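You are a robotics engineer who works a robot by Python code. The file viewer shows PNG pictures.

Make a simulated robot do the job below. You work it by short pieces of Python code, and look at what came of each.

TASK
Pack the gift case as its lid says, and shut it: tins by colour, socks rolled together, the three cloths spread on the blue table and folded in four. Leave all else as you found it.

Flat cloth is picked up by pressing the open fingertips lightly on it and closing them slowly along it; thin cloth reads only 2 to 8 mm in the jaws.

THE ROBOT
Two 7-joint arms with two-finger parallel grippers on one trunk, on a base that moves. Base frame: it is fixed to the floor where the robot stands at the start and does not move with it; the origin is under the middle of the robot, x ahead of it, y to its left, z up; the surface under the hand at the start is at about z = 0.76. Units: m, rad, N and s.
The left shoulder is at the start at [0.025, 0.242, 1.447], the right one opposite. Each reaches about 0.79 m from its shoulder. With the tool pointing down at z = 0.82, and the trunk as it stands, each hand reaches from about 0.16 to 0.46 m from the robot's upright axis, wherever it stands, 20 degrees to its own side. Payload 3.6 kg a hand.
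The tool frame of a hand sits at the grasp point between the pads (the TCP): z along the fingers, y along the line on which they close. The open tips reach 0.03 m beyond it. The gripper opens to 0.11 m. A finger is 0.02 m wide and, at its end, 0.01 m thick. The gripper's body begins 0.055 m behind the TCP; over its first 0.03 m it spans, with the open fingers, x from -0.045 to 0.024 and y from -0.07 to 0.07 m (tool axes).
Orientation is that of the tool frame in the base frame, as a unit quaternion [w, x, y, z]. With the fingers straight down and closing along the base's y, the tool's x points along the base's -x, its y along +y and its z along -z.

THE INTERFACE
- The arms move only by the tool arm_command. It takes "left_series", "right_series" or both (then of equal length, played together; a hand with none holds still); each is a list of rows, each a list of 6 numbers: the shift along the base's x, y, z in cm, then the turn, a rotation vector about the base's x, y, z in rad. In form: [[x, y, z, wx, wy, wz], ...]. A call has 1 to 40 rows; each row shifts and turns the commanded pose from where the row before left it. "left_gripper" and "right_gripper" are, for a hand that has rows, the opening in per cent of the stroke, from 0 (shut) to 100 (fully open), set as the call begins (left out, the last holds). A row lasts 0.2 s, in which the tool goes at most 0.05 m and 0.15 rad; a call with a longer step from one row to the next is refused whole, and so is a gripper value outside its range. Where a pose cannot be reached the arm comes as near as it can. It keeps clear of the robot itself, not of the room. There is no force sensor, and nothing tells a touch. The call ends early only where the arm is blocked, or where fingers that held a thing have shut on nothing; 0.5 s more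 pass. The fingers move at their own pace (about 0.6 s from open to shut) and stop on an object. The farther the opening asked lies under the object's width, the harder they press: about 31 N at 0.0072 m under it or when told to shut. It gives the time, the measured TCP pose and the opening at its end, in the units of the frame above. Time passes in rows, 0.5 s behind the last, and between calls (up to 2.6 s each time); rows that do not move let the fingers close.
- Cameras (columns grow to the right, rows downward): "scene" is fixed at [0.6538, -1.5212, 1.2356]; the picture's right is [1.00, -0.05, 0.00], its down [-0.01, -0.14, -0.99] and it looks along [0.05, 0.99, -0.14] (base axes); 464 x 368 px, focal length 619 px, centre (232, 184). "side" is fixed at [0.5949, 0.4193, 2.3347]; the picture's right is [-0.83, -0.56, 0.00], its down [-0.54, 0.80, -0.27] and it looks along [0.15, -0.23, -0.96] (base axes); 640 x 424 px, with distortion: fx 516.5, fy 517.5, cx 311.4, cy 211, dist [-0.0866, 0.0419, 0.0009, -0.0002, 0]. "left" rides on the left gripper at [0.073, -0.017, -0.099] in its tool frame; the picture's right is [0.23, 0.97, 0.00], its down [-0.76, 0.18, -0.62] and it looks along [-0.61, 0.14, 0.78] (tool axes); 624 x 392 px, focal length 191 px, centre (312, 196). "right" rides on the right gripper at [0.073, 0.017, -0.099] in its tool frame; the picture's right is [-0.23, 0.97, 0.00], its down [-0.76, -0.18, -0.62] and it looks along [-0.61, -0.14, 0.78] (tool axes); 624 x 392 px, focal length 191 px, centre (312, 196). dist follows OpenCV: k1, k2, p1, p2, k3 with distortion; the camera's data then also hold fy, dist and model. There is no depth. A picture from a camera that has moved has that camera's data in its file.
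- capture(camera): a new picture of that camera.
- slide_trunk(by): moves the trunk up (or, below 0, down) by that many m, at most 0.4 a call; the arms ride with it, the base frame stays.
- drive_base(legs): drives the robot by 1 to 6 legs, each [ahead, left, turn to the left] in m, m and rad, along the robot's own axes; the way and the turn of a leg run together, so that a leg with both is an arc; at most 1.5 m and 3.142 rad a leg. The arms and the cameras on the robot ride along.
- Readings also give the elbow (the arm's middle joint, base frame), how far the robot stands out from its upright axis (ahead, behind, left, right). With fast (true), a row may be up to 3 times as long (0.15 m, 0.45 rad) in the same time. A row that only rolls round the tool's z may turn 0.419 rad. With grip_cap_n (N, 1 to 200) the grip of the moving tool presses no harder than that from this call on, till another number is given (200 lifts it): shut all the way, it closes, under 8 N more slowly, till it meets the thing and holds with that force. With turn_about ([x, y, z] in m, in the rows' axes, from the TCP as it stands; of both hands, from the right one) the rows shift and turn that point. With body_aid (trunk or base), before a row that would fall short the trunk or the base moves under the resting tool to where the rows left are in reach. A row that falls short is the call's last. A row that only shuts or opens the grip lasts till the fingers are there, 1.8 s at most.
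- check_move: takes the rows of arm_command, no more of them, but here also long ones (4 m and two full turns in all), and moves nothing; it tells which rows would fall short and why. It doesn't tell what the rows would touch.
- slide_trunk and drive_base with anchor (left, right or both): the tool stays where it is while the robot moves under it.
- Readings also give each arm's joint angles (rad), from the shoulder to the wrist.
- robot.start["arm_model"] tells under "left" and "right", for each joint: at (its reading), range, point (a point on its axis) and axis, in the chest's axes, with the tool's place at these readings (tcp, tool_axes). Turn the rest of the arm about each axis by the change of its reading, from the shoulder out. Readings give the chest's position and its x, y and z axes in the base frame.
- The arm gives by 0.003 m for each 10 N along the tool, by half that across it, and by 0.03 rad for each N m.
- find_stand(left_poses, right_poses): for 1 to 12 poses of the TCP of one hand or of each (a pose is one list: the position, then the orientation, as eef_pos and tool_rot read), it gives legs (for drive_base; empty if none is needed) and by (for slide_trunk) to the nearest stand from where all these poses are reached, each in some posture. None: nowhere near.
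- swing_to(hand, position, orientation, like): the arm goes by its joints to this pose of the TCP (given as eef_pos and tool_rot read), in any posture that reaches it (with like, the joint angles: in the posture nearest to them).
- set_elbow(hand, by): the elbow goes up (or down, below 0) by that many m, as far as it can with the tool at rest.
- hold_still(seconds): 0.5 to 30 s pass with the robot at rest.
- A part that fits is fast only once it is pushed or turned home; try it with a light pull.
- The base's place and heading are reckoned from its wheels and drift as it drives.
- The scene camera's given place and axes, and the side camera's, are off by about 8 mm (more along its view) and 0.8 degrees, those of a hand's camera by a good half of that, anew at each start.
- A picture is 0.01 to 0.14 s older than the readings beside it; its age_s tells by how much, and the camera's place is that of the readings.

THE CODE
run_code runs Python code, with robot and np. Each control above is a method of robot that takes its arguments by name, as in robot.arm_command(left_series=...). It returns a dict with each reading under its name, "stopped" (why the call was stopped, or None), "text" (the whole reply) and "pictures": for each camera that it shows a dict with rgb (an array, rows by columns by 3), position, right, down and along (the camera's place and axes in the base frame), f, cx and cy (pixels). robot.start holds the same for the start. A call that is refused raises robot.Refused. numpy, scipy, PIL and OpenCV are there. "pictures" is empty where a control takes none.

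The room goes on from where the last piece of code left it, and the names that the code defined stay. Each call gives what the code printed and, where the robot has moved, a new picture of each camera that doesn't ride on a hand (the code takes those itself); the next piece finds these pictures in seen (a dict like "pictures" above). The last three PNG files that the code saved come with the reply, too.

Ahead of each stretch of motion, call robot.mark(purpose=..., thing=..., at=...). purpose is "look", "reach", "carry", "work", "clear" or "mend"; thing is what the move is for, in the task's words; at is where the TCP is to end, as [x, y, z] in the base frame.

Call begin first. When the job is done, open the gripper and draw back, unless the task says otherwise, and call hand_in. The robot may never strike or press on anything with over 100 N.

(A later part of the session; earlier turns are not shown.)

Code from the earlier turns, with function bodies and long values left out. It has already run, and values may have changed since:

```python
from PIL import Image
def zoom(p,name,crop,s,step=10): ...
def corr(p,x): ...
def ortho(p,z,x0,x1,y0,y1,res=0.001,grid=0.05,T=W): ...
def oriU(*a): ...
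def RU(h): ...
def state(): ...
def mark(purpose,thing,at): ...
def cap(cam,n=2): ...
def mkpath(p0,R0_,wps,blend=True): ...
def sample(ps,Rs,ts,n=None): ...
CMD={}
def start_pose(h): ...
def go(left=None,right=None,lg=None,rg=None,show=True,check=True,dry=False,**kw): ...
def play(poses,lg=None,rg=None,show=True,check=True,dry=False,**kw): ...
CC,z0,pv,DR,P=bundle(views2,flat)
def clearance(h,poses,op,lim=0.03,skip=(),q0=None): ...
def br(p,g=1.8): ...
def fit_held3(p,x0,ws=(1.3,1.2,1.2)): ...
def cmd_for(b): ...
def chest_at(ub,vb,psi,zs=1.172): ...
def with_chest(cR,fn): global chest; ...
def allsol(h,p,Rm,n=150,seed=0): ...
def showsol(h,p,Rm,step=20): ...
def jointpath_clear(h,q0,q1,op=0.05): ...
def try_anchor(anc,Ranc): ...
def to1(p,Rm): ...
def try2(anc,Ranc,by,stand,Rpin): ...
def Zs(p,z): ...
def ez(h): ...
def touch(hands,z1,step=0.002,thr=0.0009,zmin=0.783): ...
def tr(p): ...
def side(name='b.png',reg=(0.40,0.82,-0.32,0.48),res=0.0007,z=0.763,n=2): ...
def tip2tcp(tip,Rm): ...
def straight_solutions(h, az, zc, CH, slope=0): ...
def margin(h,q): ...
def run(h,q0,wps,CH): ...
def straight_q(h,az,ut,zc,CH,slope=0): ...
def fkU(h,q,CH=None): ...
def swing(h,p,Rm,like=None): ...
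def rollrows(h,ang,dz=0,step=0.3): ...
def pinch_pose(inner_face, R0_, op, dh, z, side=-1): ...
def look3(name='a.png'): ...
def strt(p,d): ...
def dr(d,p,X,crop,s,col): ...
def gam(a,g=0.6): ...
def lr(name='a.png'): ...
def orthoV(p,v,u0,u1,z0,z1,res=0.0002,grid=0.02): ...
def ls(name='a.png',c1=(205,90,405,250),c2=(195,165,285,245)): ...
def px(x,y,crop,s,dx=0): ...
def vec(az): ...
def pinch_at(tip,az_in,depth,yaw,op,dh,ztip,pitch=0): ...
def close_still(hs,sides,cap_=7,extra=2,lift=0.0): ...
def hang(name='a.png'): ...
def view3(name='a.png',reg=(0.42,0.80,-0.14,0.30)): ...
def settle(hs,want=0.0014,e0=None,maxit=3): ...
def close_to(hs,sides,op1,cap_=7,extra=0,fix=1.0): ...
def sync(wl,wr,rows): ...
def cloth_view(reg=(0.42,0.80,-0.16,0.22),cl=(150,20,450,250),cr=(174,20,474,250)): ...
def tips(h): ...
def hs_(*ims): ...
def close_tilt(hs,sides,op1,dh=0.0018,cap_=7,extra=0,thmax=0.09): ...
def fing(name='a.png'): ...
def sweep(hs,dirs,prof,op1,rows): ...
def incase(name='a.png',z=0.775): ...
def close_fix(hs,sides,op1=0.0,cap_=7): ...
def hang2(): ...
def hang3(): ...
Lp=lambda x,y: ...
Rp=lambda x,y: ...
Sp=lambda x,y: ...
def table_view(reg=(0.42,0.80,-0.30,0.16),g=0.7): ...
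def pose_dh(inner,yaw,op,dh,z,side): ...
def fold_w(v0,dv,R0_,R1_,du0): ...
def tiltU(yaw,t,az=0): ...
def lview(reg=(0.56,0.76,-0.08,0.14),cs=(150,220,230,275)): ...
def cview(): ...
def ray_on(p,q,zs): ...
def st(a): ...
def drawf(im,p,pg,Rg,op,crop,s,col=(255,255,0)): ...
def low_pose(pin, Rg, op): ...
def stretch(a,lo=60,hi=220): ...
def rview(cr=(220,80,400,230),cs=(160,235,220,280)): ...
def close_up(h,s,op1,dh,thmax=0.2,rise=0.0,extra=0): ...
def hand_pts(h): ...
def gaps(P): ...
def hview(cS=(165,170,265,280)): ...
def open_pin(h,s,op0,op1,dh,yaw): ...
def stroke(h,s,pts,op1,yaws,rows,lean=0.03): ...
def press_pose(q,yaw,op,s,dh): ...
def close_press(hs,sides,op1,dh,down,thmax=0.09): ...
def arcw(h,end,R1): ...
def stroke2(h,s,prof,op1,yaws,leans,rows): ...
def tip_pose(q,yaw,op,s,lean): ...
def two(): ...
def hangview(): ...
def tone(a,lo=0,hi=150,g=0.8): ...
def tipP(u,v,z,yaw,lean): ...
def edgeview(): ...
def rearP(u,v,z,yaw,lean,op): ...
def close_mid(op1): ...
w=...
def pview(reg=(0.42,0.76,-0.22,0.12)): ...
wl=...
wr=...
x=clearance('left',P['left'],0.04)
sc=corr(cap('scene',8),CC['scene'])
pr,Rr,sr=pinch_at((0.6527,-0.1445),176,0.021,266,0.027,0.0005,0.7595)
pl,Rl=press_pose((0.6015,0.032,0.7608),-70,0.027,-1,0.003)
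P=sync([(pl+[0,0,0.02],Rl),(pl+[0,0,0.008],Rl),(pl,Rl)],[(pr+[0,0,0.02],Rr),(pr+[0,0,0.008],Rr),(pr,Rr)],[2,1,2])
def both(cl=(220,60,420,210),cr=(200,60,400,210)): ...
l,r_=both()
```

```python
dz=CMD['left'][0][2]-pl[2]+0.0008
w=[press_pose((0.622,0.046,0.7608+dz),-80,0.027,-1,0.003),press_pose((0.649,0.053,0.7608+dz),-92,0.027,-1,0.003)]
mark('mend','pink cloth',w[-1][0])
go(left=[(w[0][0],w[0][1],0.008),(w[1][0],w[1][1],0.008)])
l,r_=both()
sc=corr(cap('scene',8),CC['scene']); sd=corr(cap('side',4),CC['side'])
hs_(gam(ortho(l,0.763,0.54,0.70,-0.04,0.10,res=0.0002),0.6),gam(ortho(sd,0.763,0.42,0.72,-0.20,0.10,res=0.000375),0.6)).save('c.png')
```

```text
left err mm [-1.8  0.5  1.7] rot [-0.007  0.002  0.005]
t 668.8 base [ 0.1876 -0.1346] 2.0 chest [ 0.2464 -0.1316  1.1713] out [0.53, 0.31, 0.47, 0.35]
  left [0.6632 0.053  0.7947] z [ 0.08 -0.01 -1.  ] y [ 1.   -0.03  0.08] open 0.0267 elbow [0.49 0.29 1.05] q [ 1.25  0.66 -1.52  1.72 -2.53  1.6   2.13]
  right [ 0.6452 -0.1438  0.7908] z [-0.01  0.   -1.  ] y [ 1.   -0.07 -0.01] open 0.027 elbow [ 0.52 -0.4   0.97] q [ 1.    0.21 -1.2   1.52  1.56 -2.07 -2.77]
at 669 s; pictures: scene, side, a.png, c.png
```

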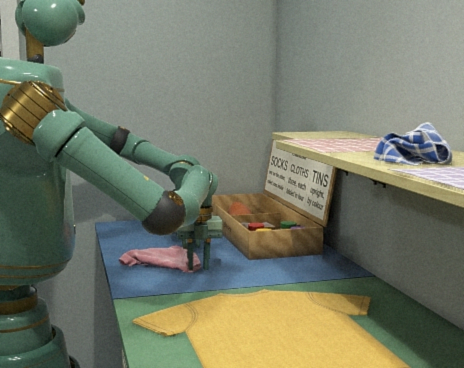

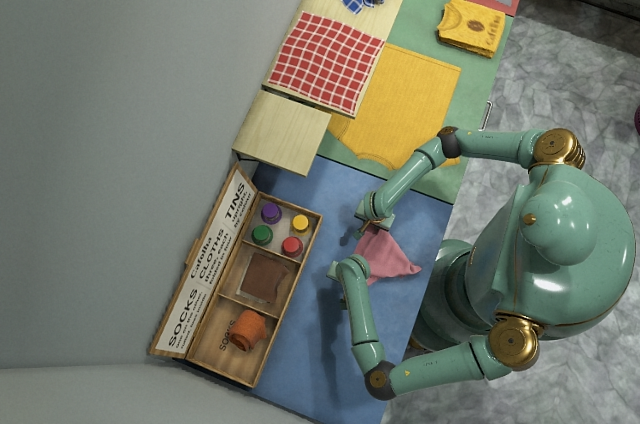

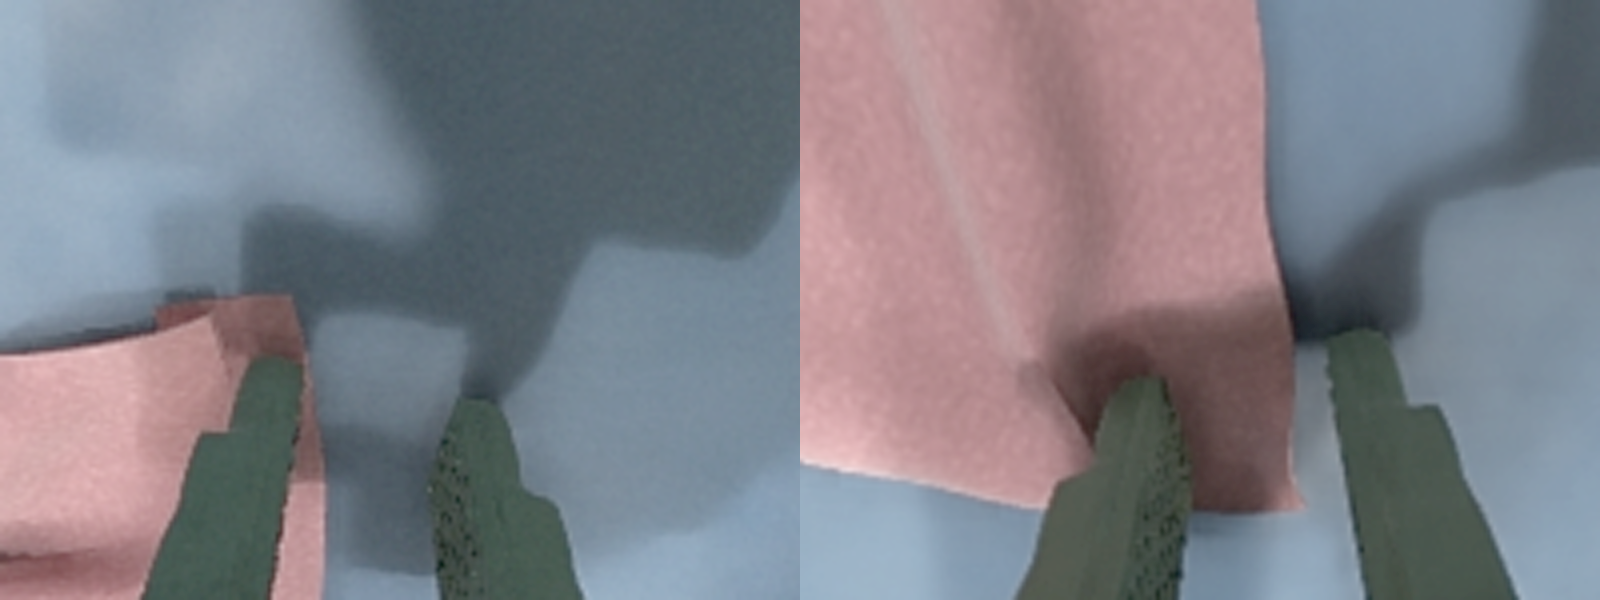

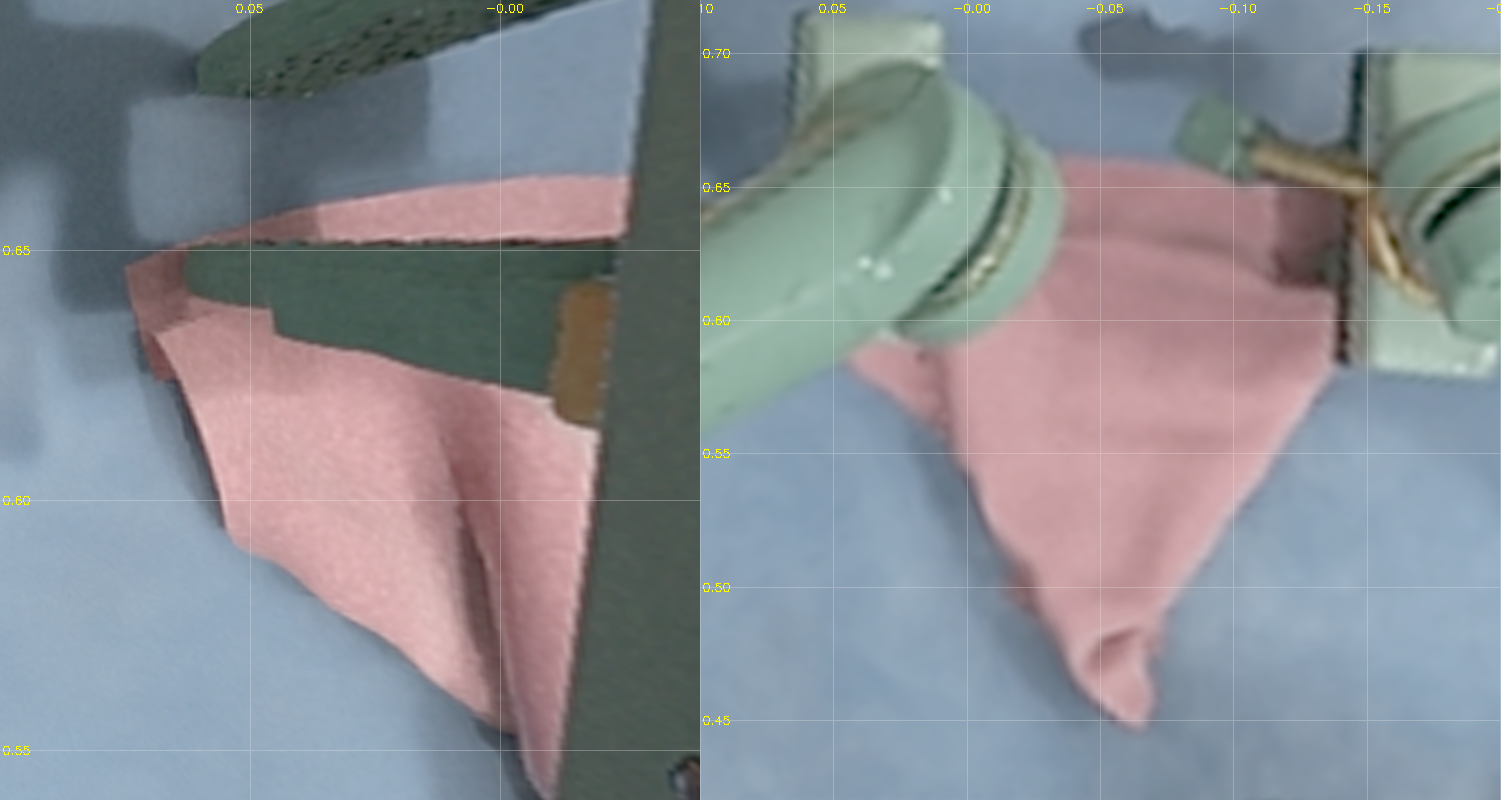

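```python
z0=0.7608+dz
w=[press_pose((0.650,0.053,z0+0.008),-85,0.027,-1,0.003),press_pose((0.652,0.0525,z0+0.005),-77,0.027,-1,0.003),press_pose((0.652,0.0525,z0),-77,0.027,-1,0.003)]
w2=[press_pose((0.677,0.051,z0),-93,0.027,-1,0.003)]
mark('mend','pink cloth',w2[-1][0])
P={'left':sample(*mkpath(*start_pose('left'),w+w2)[:2],np.array([0,1,2,3,7.]))}
play(P)
l,r_=both()
sd=corr(cap('side',4),CC['side'])
hs_(gam(ortho(l,0.763,0.55,0.71,-0.04,0.10,res=0.0002),0.6),gam(ortho(sd,0.763,0.42,0.72,-0.20,0.10,res=0.000375),0.6)).save('c.png')
```

```text
left err mm [-1.   0.4  1.5] rot [-0.004  0.002  0.004]
t 670.7 base [ 0.1876 -0.1346] 2.0 chest [ 0.2464 -0.1314  1.1713] out [0.56, 0.31, 0.46, 0.35]
  left [0.692  0.0505 0.7945] z [ 0.08 -0.01 -1.  ] y [ 1.   -0.05  0.08] open 0.0267 elbow [0.5  0.27 1.05] q [ 1.27  0.6  -1.51  1.59 -2.5   1.59  2.05]
  right [ 0.6453 -0.1437  0.7908] z [-0.01  0.   -1.  ] y [ 1.   -0.07 -0.01] open 0.0267 elbow [ 0.52 -0.4   0.97] q [ 1.    0.21 -1.2   1.52  1.56 -2.07 -2.77]
at 671 s; pictures: scene, side, a.png, c.png
```

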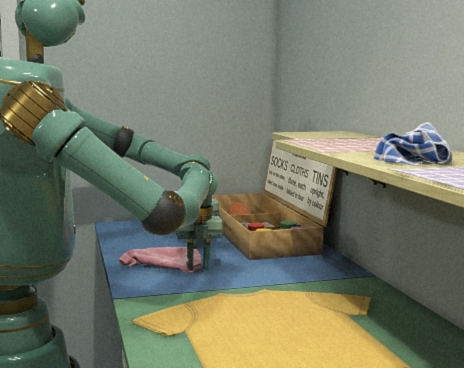

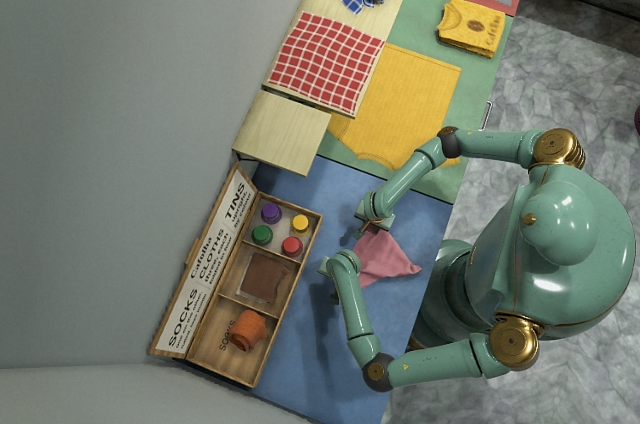

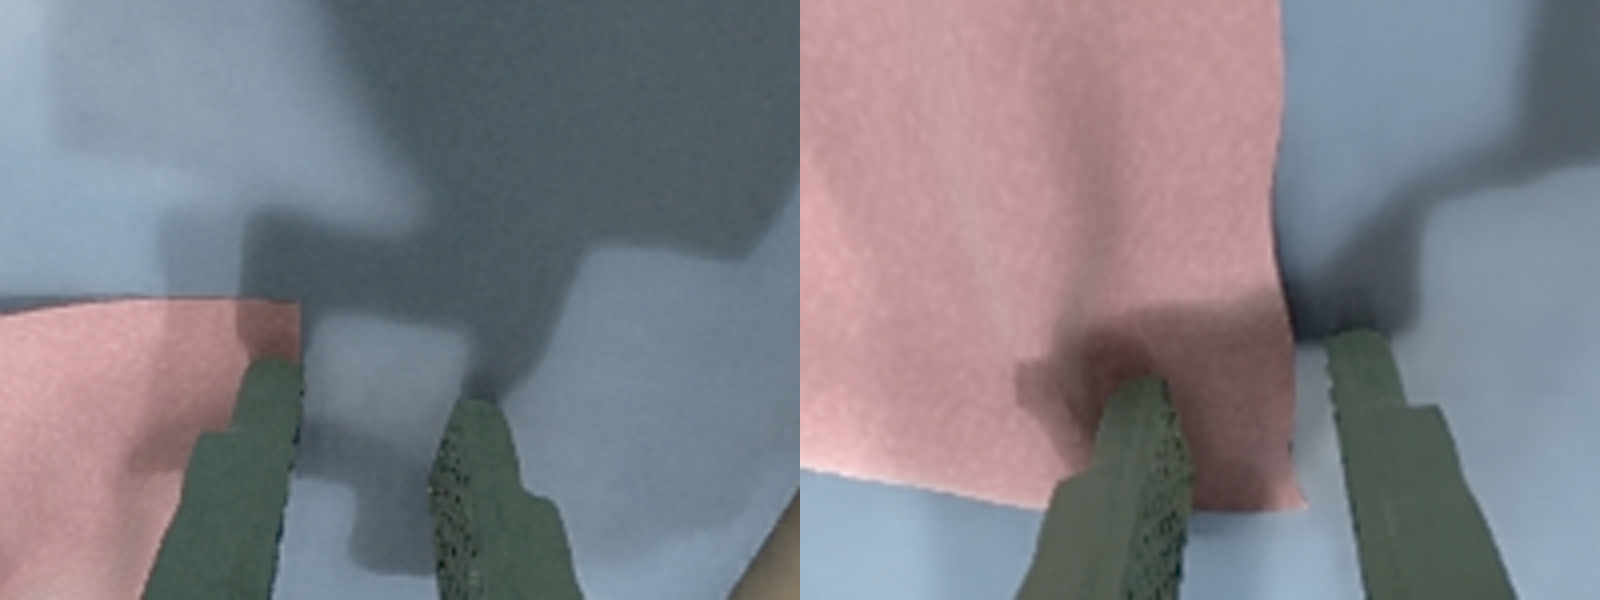

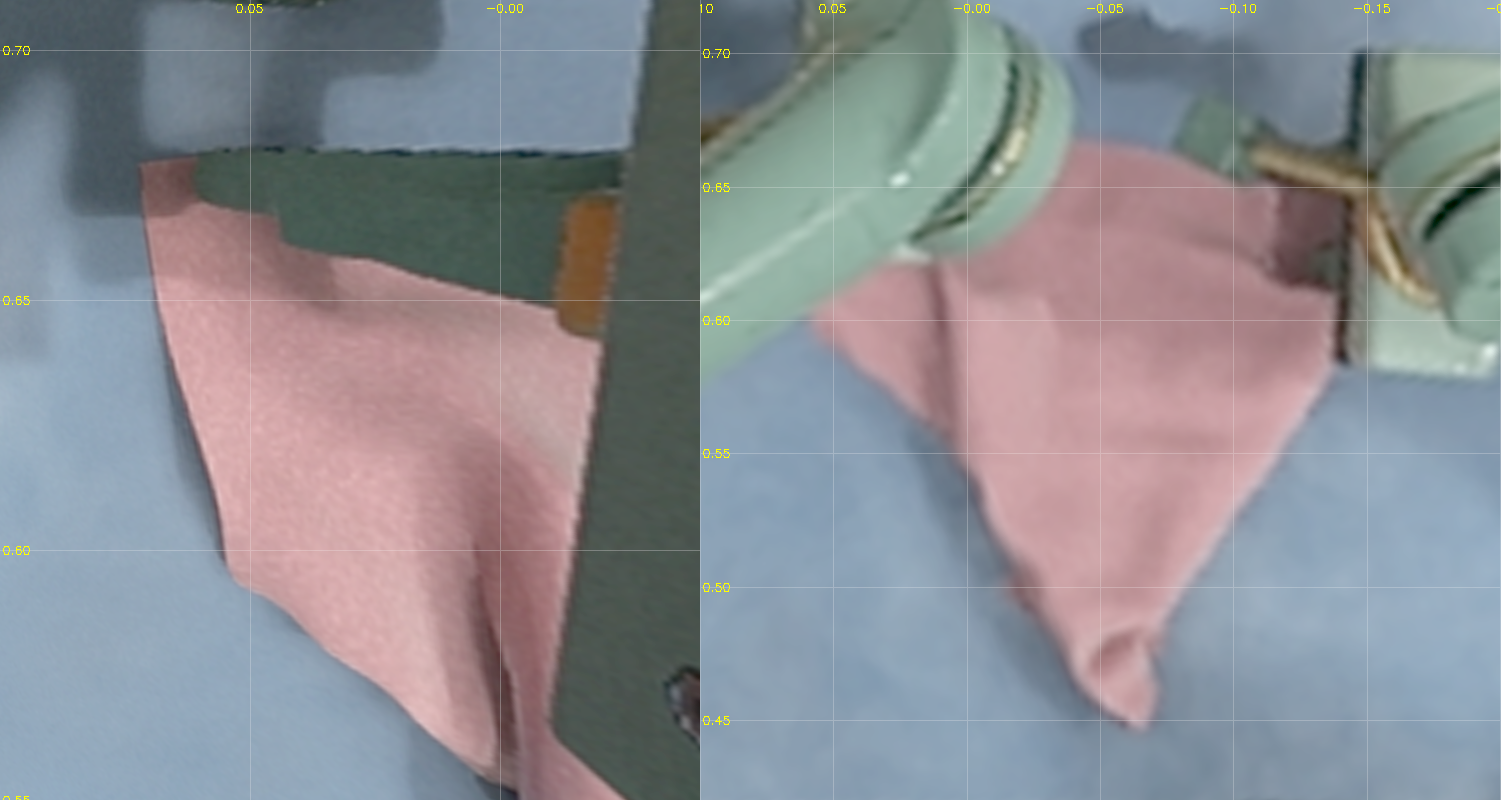

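```python
pl,Rl,sl=pinch_at((0.6795,0.050),182,0.021,-89,0.027,0.0007,0.7613)
mark('reach','pink cloth',pl)
c=CMD['left']
P={'left':sample(*mkpath(*start_pose('left'),[(c[0]+[0,0,0.008],None),(pl+[0,0,0.007],Rl),(pl,Rl)])[:2],np.array([0,1,2,4.]))}
play(P)
settle(['left'],want=0.0022,e0={'left':-0.0007})
l,r_=both(); Image.open('a.png').save('b.png')
try: close_tilt(['left','right'],{'left':-1,'right':-1},0.014,0.0006)
except RuntimeError as e: print(e)
l,r_=both()
```

```text
left err mm [-0.8  0.9  1.5] rot [-0.004 -0.003  0.003]
t 671.6 base [ 0.1876 -0.1346] 2.0 chest [ 0.2467 -0.1315  1.1714] out [0.55, 0.31, 0.46, 0.35]
  left [0.6717 0.0504 0.7926] z [-0.01 -0.   -1.  ] y [ 1.    0.02 -0.01] open 0.0267 elbow [0.5  0.27 1.05] q [ 1.27  0.6  -1.51  1.6  -2.45  1.67  2.08]
  right [ 0.6454 -0.1437  0.7908] z [-0.01  0.   -1.  ] y [ 1.   -0.07 -0.01] open 0.027 elbow [ 0.52 -0.4   0.97] q [ 1.    0.21 -1.2   1.52  1.56 -2.07 -2.77]
give mm {'left': np.float64(2.2)}
left err mm [0.2 1.  1.5] rot [-0.004  0.002  0.006]
right err mm [ 0.5 -0.3  1.4] rot [0.006 0.    0.005]
t 672.9 base [ 0.1876 -0.1346] 2.0 chest [ 0.2472 -0.1315  1.1713] out [0.54, 0.31, 0.46, 0.35]
  left [0.6666 0.0504 0.7926] z [-0.02 -0.   -1.  ] y [ 1.    0.02 -0.02] open 0.0123 elbow [0.5  0.27 1.05] q [ 1.26  0.61 -1.51  1.62 -2.45  1.68  2.08]
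  right [ 0.6399 -0.1438  0.7907] z [-0.02  0.01 -1.  ] y [ 1.   -0.06 -0.02] open 0.0117 elbow [ 0.51 -0.4   0.97] q [ 0.99  0.21 -1.19  1.54  1.57 -2.09 -2.76]
at 673 s; pictures: scene, side, b.png, a.png
```

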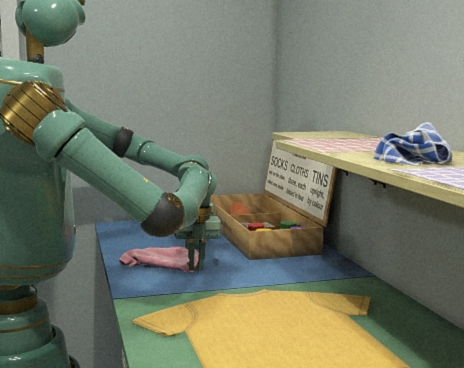

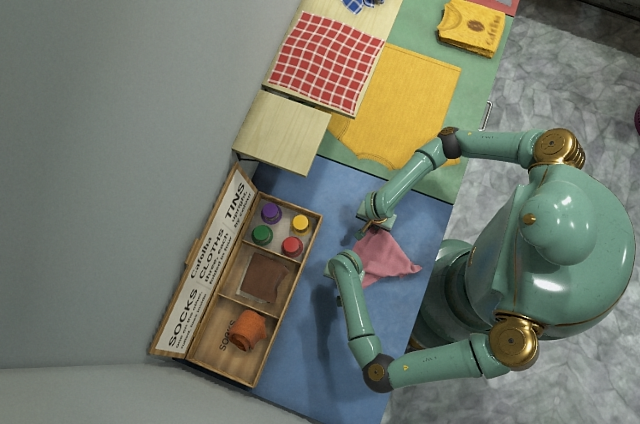

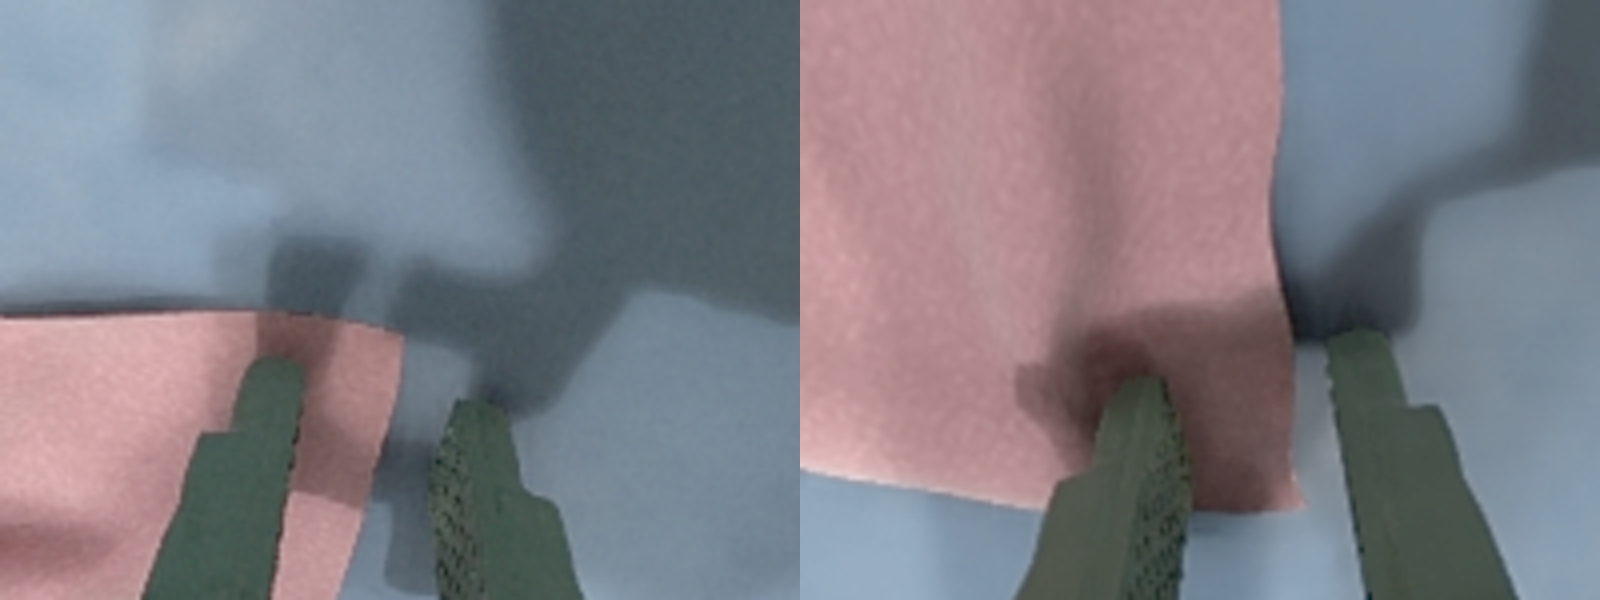

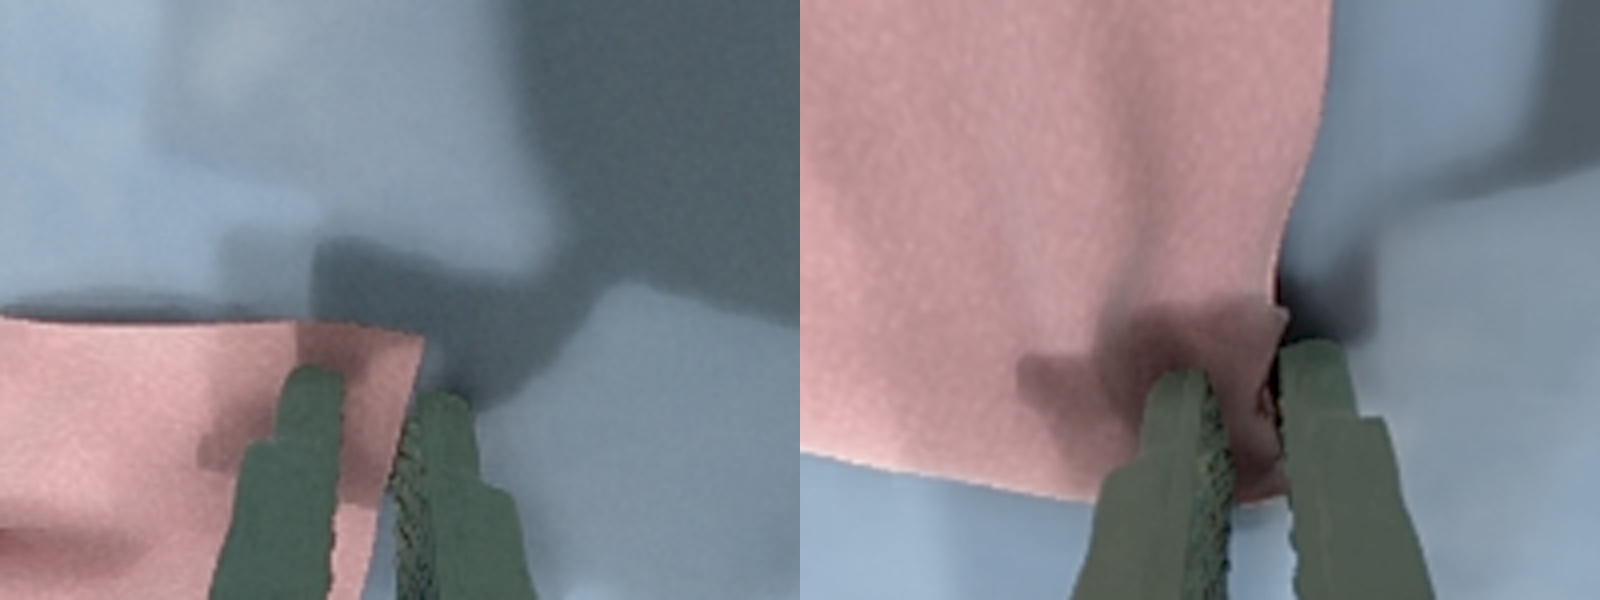

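```python
try: close_tilt(['right'],{'right':-1},0.0,0.0006,extra=1)
except RuntimeError as e: print(e)
cl,cr=CMD['left'][0],start_pose('right')[0]
mark('mend','pink cloth',[0.665,0.05,0.80])
P=sync([(cl+[0,0,0.01],None)],[(cr+[0.002,0,0.012],None)],[1]); play(P,show=False,rg=0,grip_cap_n=10)
P=sync([([0.663,0.05,0.803],oriU(-90,0,0))],[(cr+[0.025,0.003,0.035],oriU(264,0,0))],[3]); play(P,lg=0.03,rg=0,grip_cap_n=10)
l,r_=both()
sc=corr(cap('scene',8),CC['scene'])
hs_(gam(ortho(l,0.763,0.58,0.72,-0.02,0.10,res=0.00018),0.6),tone(zoom(sc,None,(165,230,220,280),16),20,190,0.8)).save('c.png')
```

```text
right err mm [ 0.  -0.5  1.5] rot [ 0.006 -0.004  0.002]
t 674.2 base [ 0.1876 -0.1346] 2.0 chest [ 0.2471 -0.1315  1.1713] out [0.54, 0.31, 0.46, 0.35]
  left [0.6665 0.0504 0.7926] z [-0.02 -0.   -1.  ] y [ 1.    0.02 -0.02] open 0.0123 elbow [0.5  0.27 1.05] q [ 1.26  0.61 -1.51  1.62 -2.45  1.67  2.08]
  right [ 0.6365 -0.1439  0.7909] z [-0.03  0.01 -1.  ] y [ 1.   -0.07 -0.03] open 0.0021 elbow [ 0.51 -0.4   0.96] q [ 0.99  0.21 -1.19  1.55  1.58 -2.1  -2.74]
left err mm [-0.   1.7 -1.3] rot [-0.003  0.003 -0.002]
right err mm [ 0.3 -0.5 -0.7] rot [0.001 0.006 0.003]
t 676.0 base [ 0.1876 -0.1346] 2.0 chest [ 0.2478 -0.1313  1.1712] out [0.54, 0.31, 0.47, 0.34]
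  left [0.663  0.0517 0.8017] z [-0. -0. -1.] y [ 1. -0. -0.] open 0.0297 elbow [0.5  0.28 1.05] q [ 1.28  0.63 -1.51  1.68 -2.47  1.68  2.09]
  right [ 0.6618 -0.1408  0.8237] z [-0.01  0.   -1.  ] y [ 0.99 -0.1  -0.01] open 0.0021 elbow [ 0.53 -0.4   0.99] q [ 1.07  0.19 -1.18  1.52  1.65 -2.15 -2.69]
at 676 s; pictures: scene, side, a.png, c.png
```

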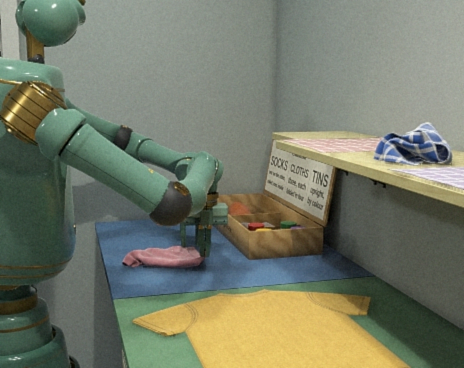

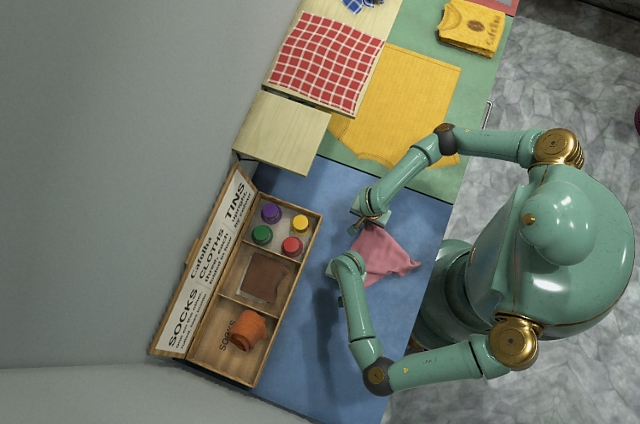

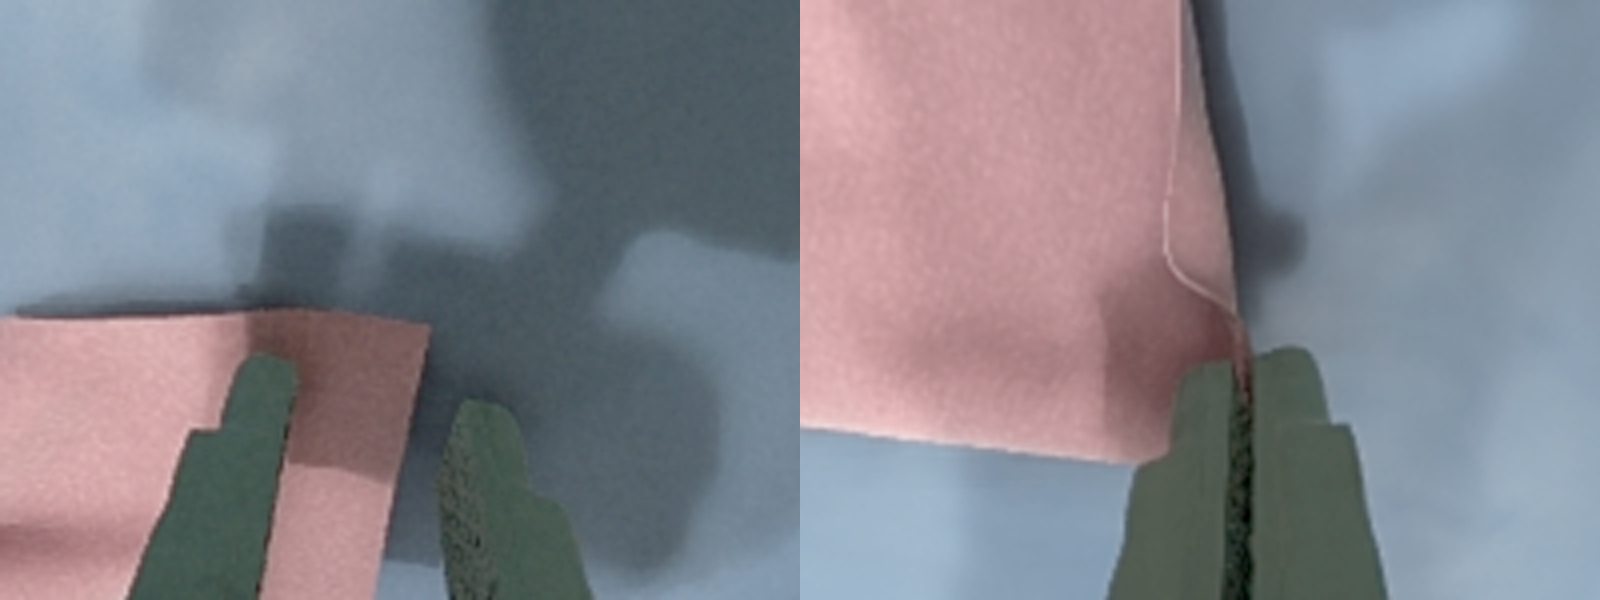

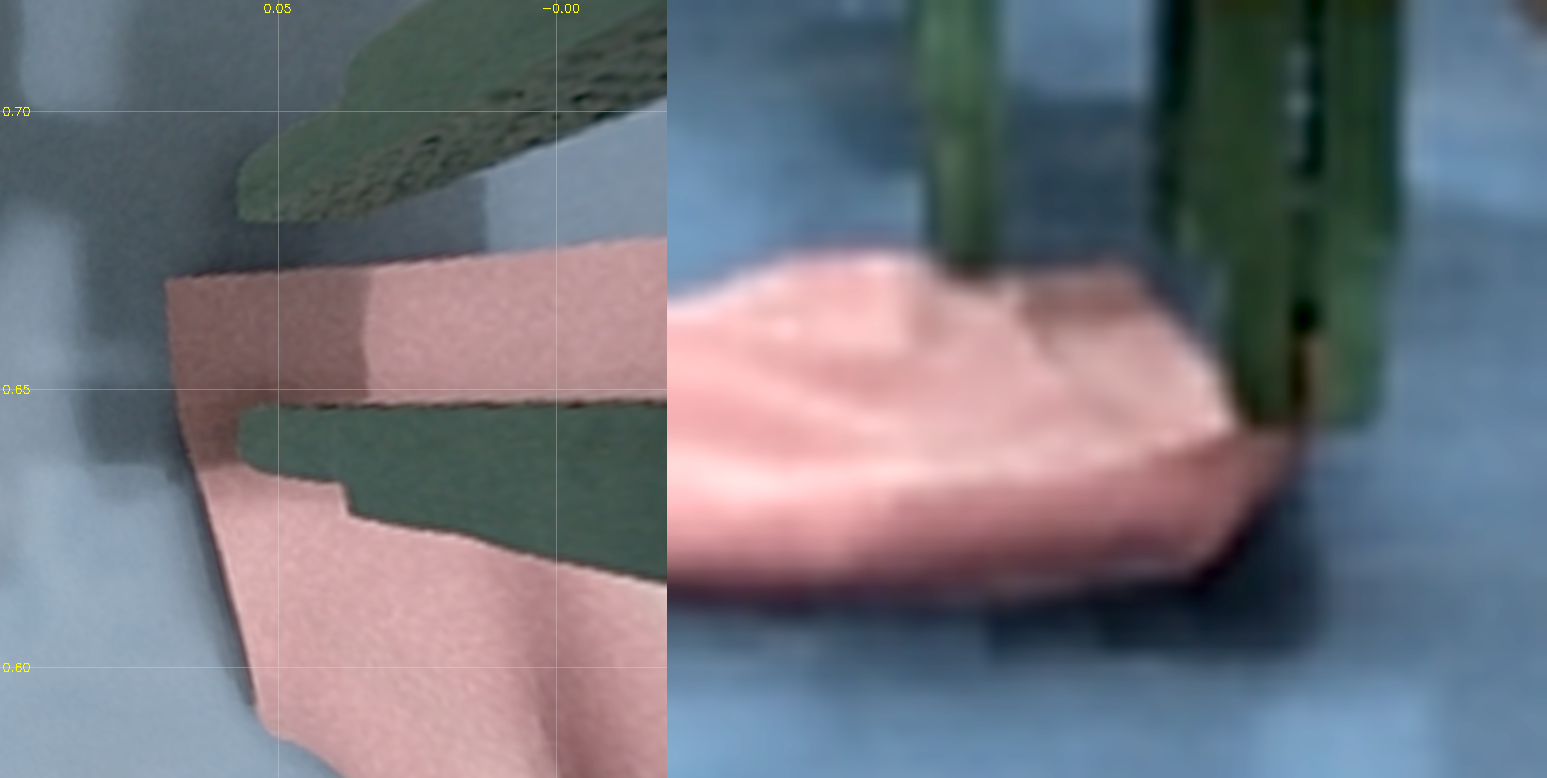

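```python
pl,Rl,sl=pinch_at((0.6712,0.048),184,0.024,-86,0.030,0.0001,0.7610)
mark('mend','pink cloth',pl)
go(left=[(pl,Rl,0.006)],show=False)
settle(['left'],want=0.0026,e0={'left':-0.0008})
print(RU('left')[2].round(4))
l,r_=both(); Image.open('a.png').save('b.png')
try: close_tilt(['left'],{'left':-1},0.018,0.0)
except RuntimeError as e: print(e)
l,r_=both()
```

```text
give mm {'left': np.float64(2.5)}
[ 0.0008 -0.0056 -1.    ]
left err mm [0.4 0.6 1.8] rot [-0.002  0.003 -0.001]
t 678.0 base [ 0.1876 -0.1347] 2.0 chest [ 0.2469 -0.1319  1.1711] out [0.53, 0.31, 0.46, 0.34]
  left [0.6569 0.0476 0.7928] z [-0.01 -0.   -1.  ] y [ 1.    0.07 -0.01] open 0.0174 elbow [0.49 0.28 1.04] q [ 1.25  0.62 -1.5   1.68 -2.49  1.68  2.17]
  right [ 0.6606 -0.1412  0.8235] z [-0.  0. -1.] y [ 0.99 -0.1  -0.  ] open 0.0021 elbow [ 0.53 -0.4   0.99] q [ 1.07  0.19 -1.18  1.52  1.65 -2.15 -2.69]
at 678 s; pictures: scene, side, b.png, a.png
```

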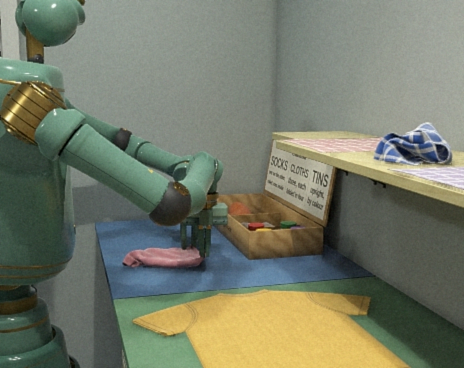

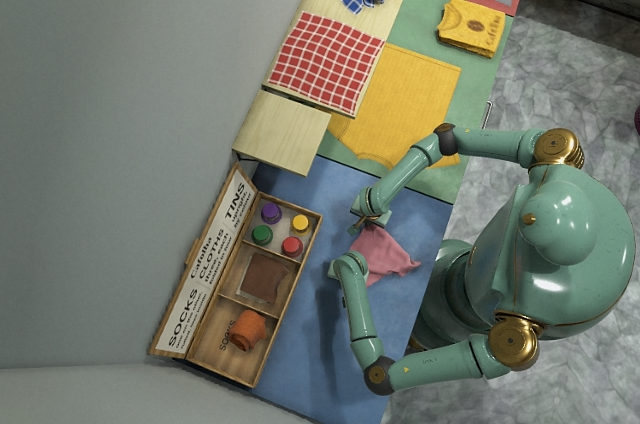

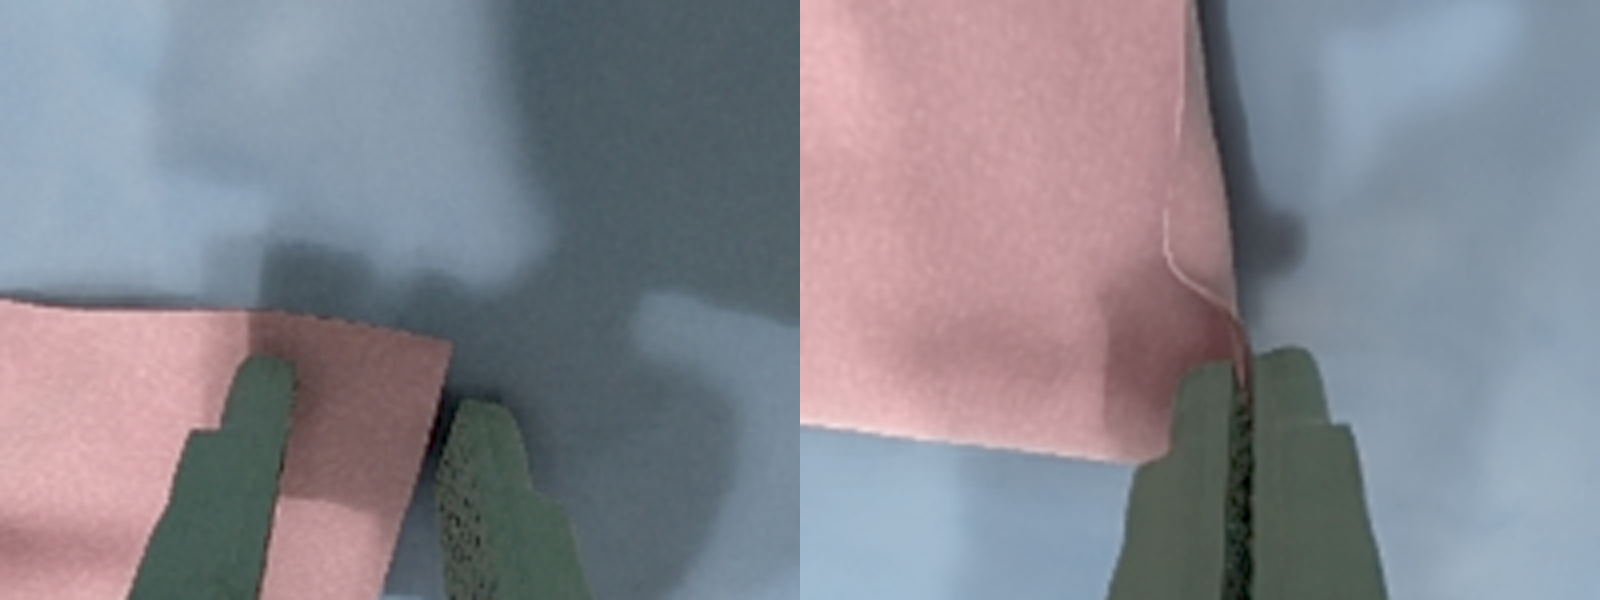

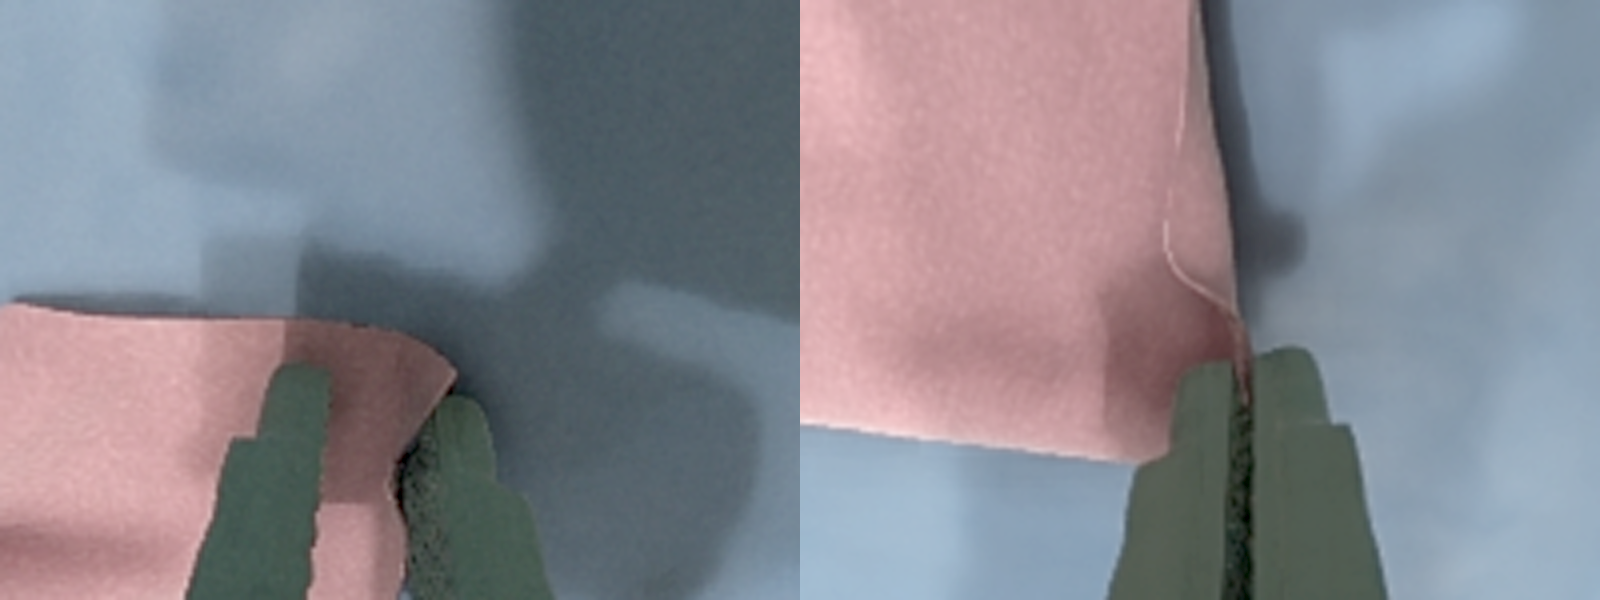

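```python
try: close_tilt(['left'],{'left':-1},0.0,0.0,extra=1)
except RuntimeError as e: print(e)
l,r_=both()
sc=corr(cap('scene',8),CC['scene'])
hs_(gam(ortho(l,0.765,0.58,0.72,-0.02,0.10,res=0.00018),0.6),tone(zoom(sc,None,(165,230,220,280),16),20,190,0.8)).save('c.png')
```

```text
left err mm [0.7 0.7 1.8] rot [-0.004 -0.006  0.002]
t 679.7 base [ 0.1876 -0.1346] 2.0 chest [ 0.2473 -0.1318  1.1713] out [0.53, 0.31, 0.47, 0.34]
  left [0.651  0.0472 0.7928] z [ 0. -0. -1.] y [1.   0.07 0.  ] open 0.0042 elbow [0.49 0.28 1.05] q [ 1.25  0.64 -1.52  1.71 -2.49  1.66  2.21]
  right [ 0.6608 -0.141   0.8234] z [-0.  0. -1.] y [ 0.99 -0.1  -0.  ] open 0.0021 elbow [ 0.53 -0.4   0.99] q [ 1.07  0.19 -1.18  1.52  1.65 -2.15 -2.69]
at 680 s; pictures: scene, side, a.png, c.png
```

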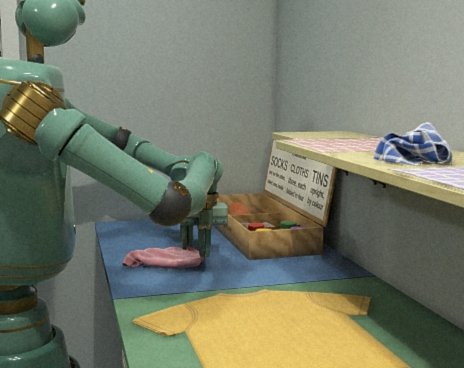

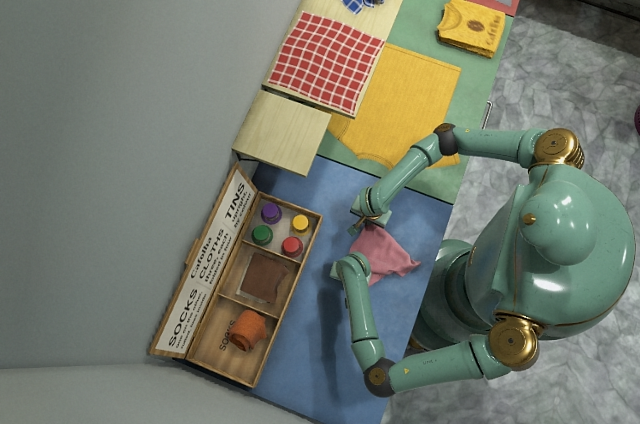

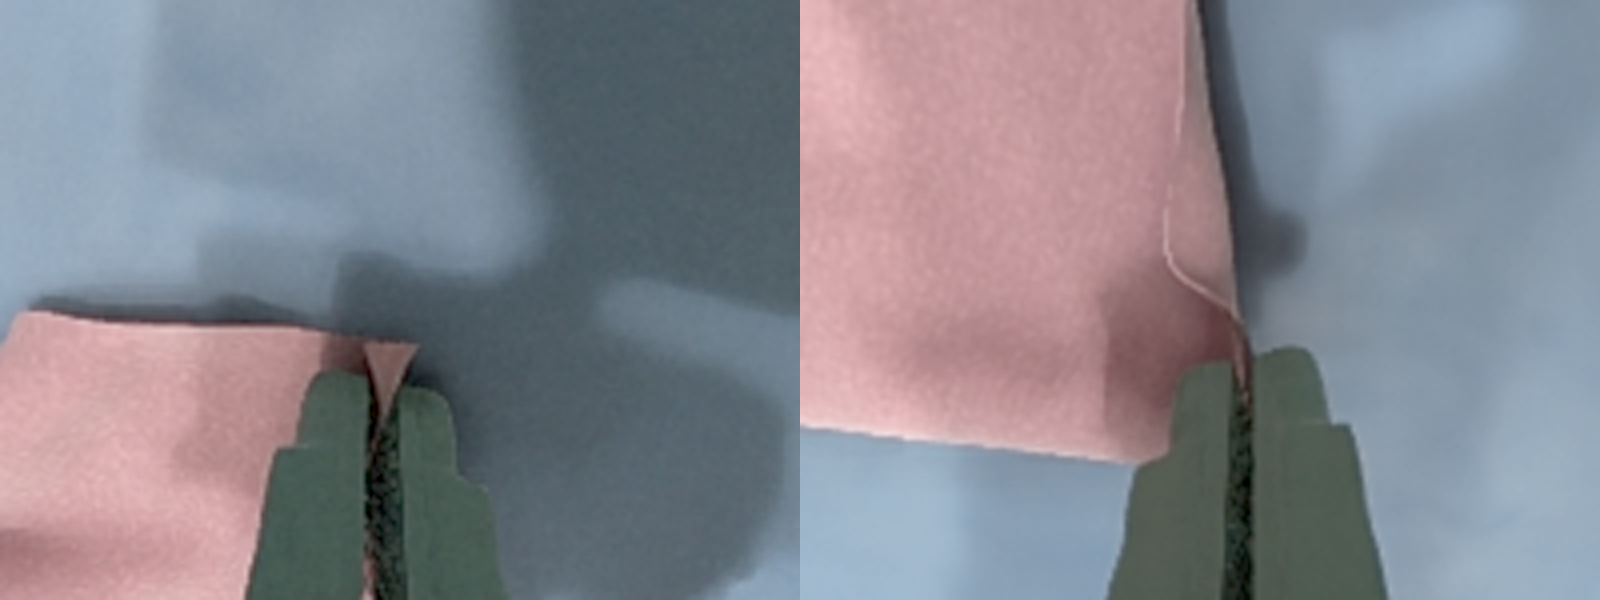

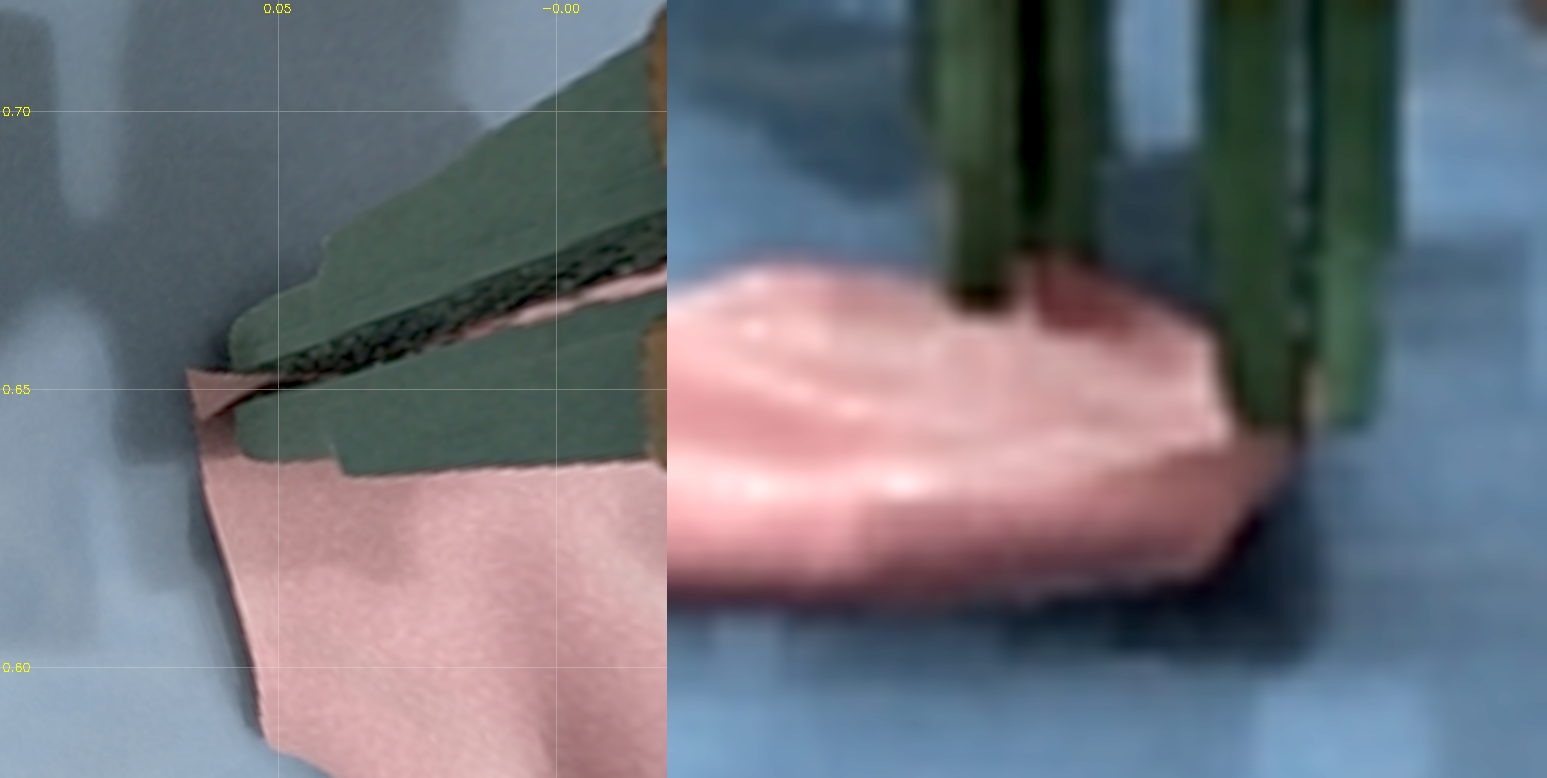

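```python
print(state())
import inspect
```

```text
t 679.7 base [ 0.1876 -0.1346] 2.0 chest [ 0.2473 -0.1318  1.1713] out [0.53, 0.31, 0.47, 0.34]
  left [0.651  0.0472 0.7928] z [ 0. -0. -1.] y [1.   0.07 0.  ] open 0.0042 elbow [0.49 0.28 1.05] q [ 1.25  0.64 -1.52  1.71 -2.49  1.66  2.21]
  right [ 0.6608 -0.141   0.8234] z [-0.  0. -1.] y [ 0.99 -0.1  -0.  ] open 0.0021 elbow [ 0.53 -0.4   0.99] q [ 1.07  0.19 -1.18  1.52  1.65 -2.15 -2.69]
None
at 680 s; pictures: none, as the robot has not moved
```

```python
l,r_,sd,sc=table_view()
print(CMD['left'],CMD['right'])
```

```text
(array([0.6503, 0.0465, 0.791 ]), array([[-0.0698,  0.9976, -0.0024],
       [ 0.9976,  0.0698, -0.0002],
       [-0.    , -0.0024, -1.    ]])) (array([ 0.6614, -0.1404,  0.8244]), array([[ 0.1045,  0.9945,  0.    ],
       [ 0.9945, -0.1045, -0.    ],
       [ 0.    ,  0.    , -1.    ]]))
at 680 s; pictures: b.png, a.png
```

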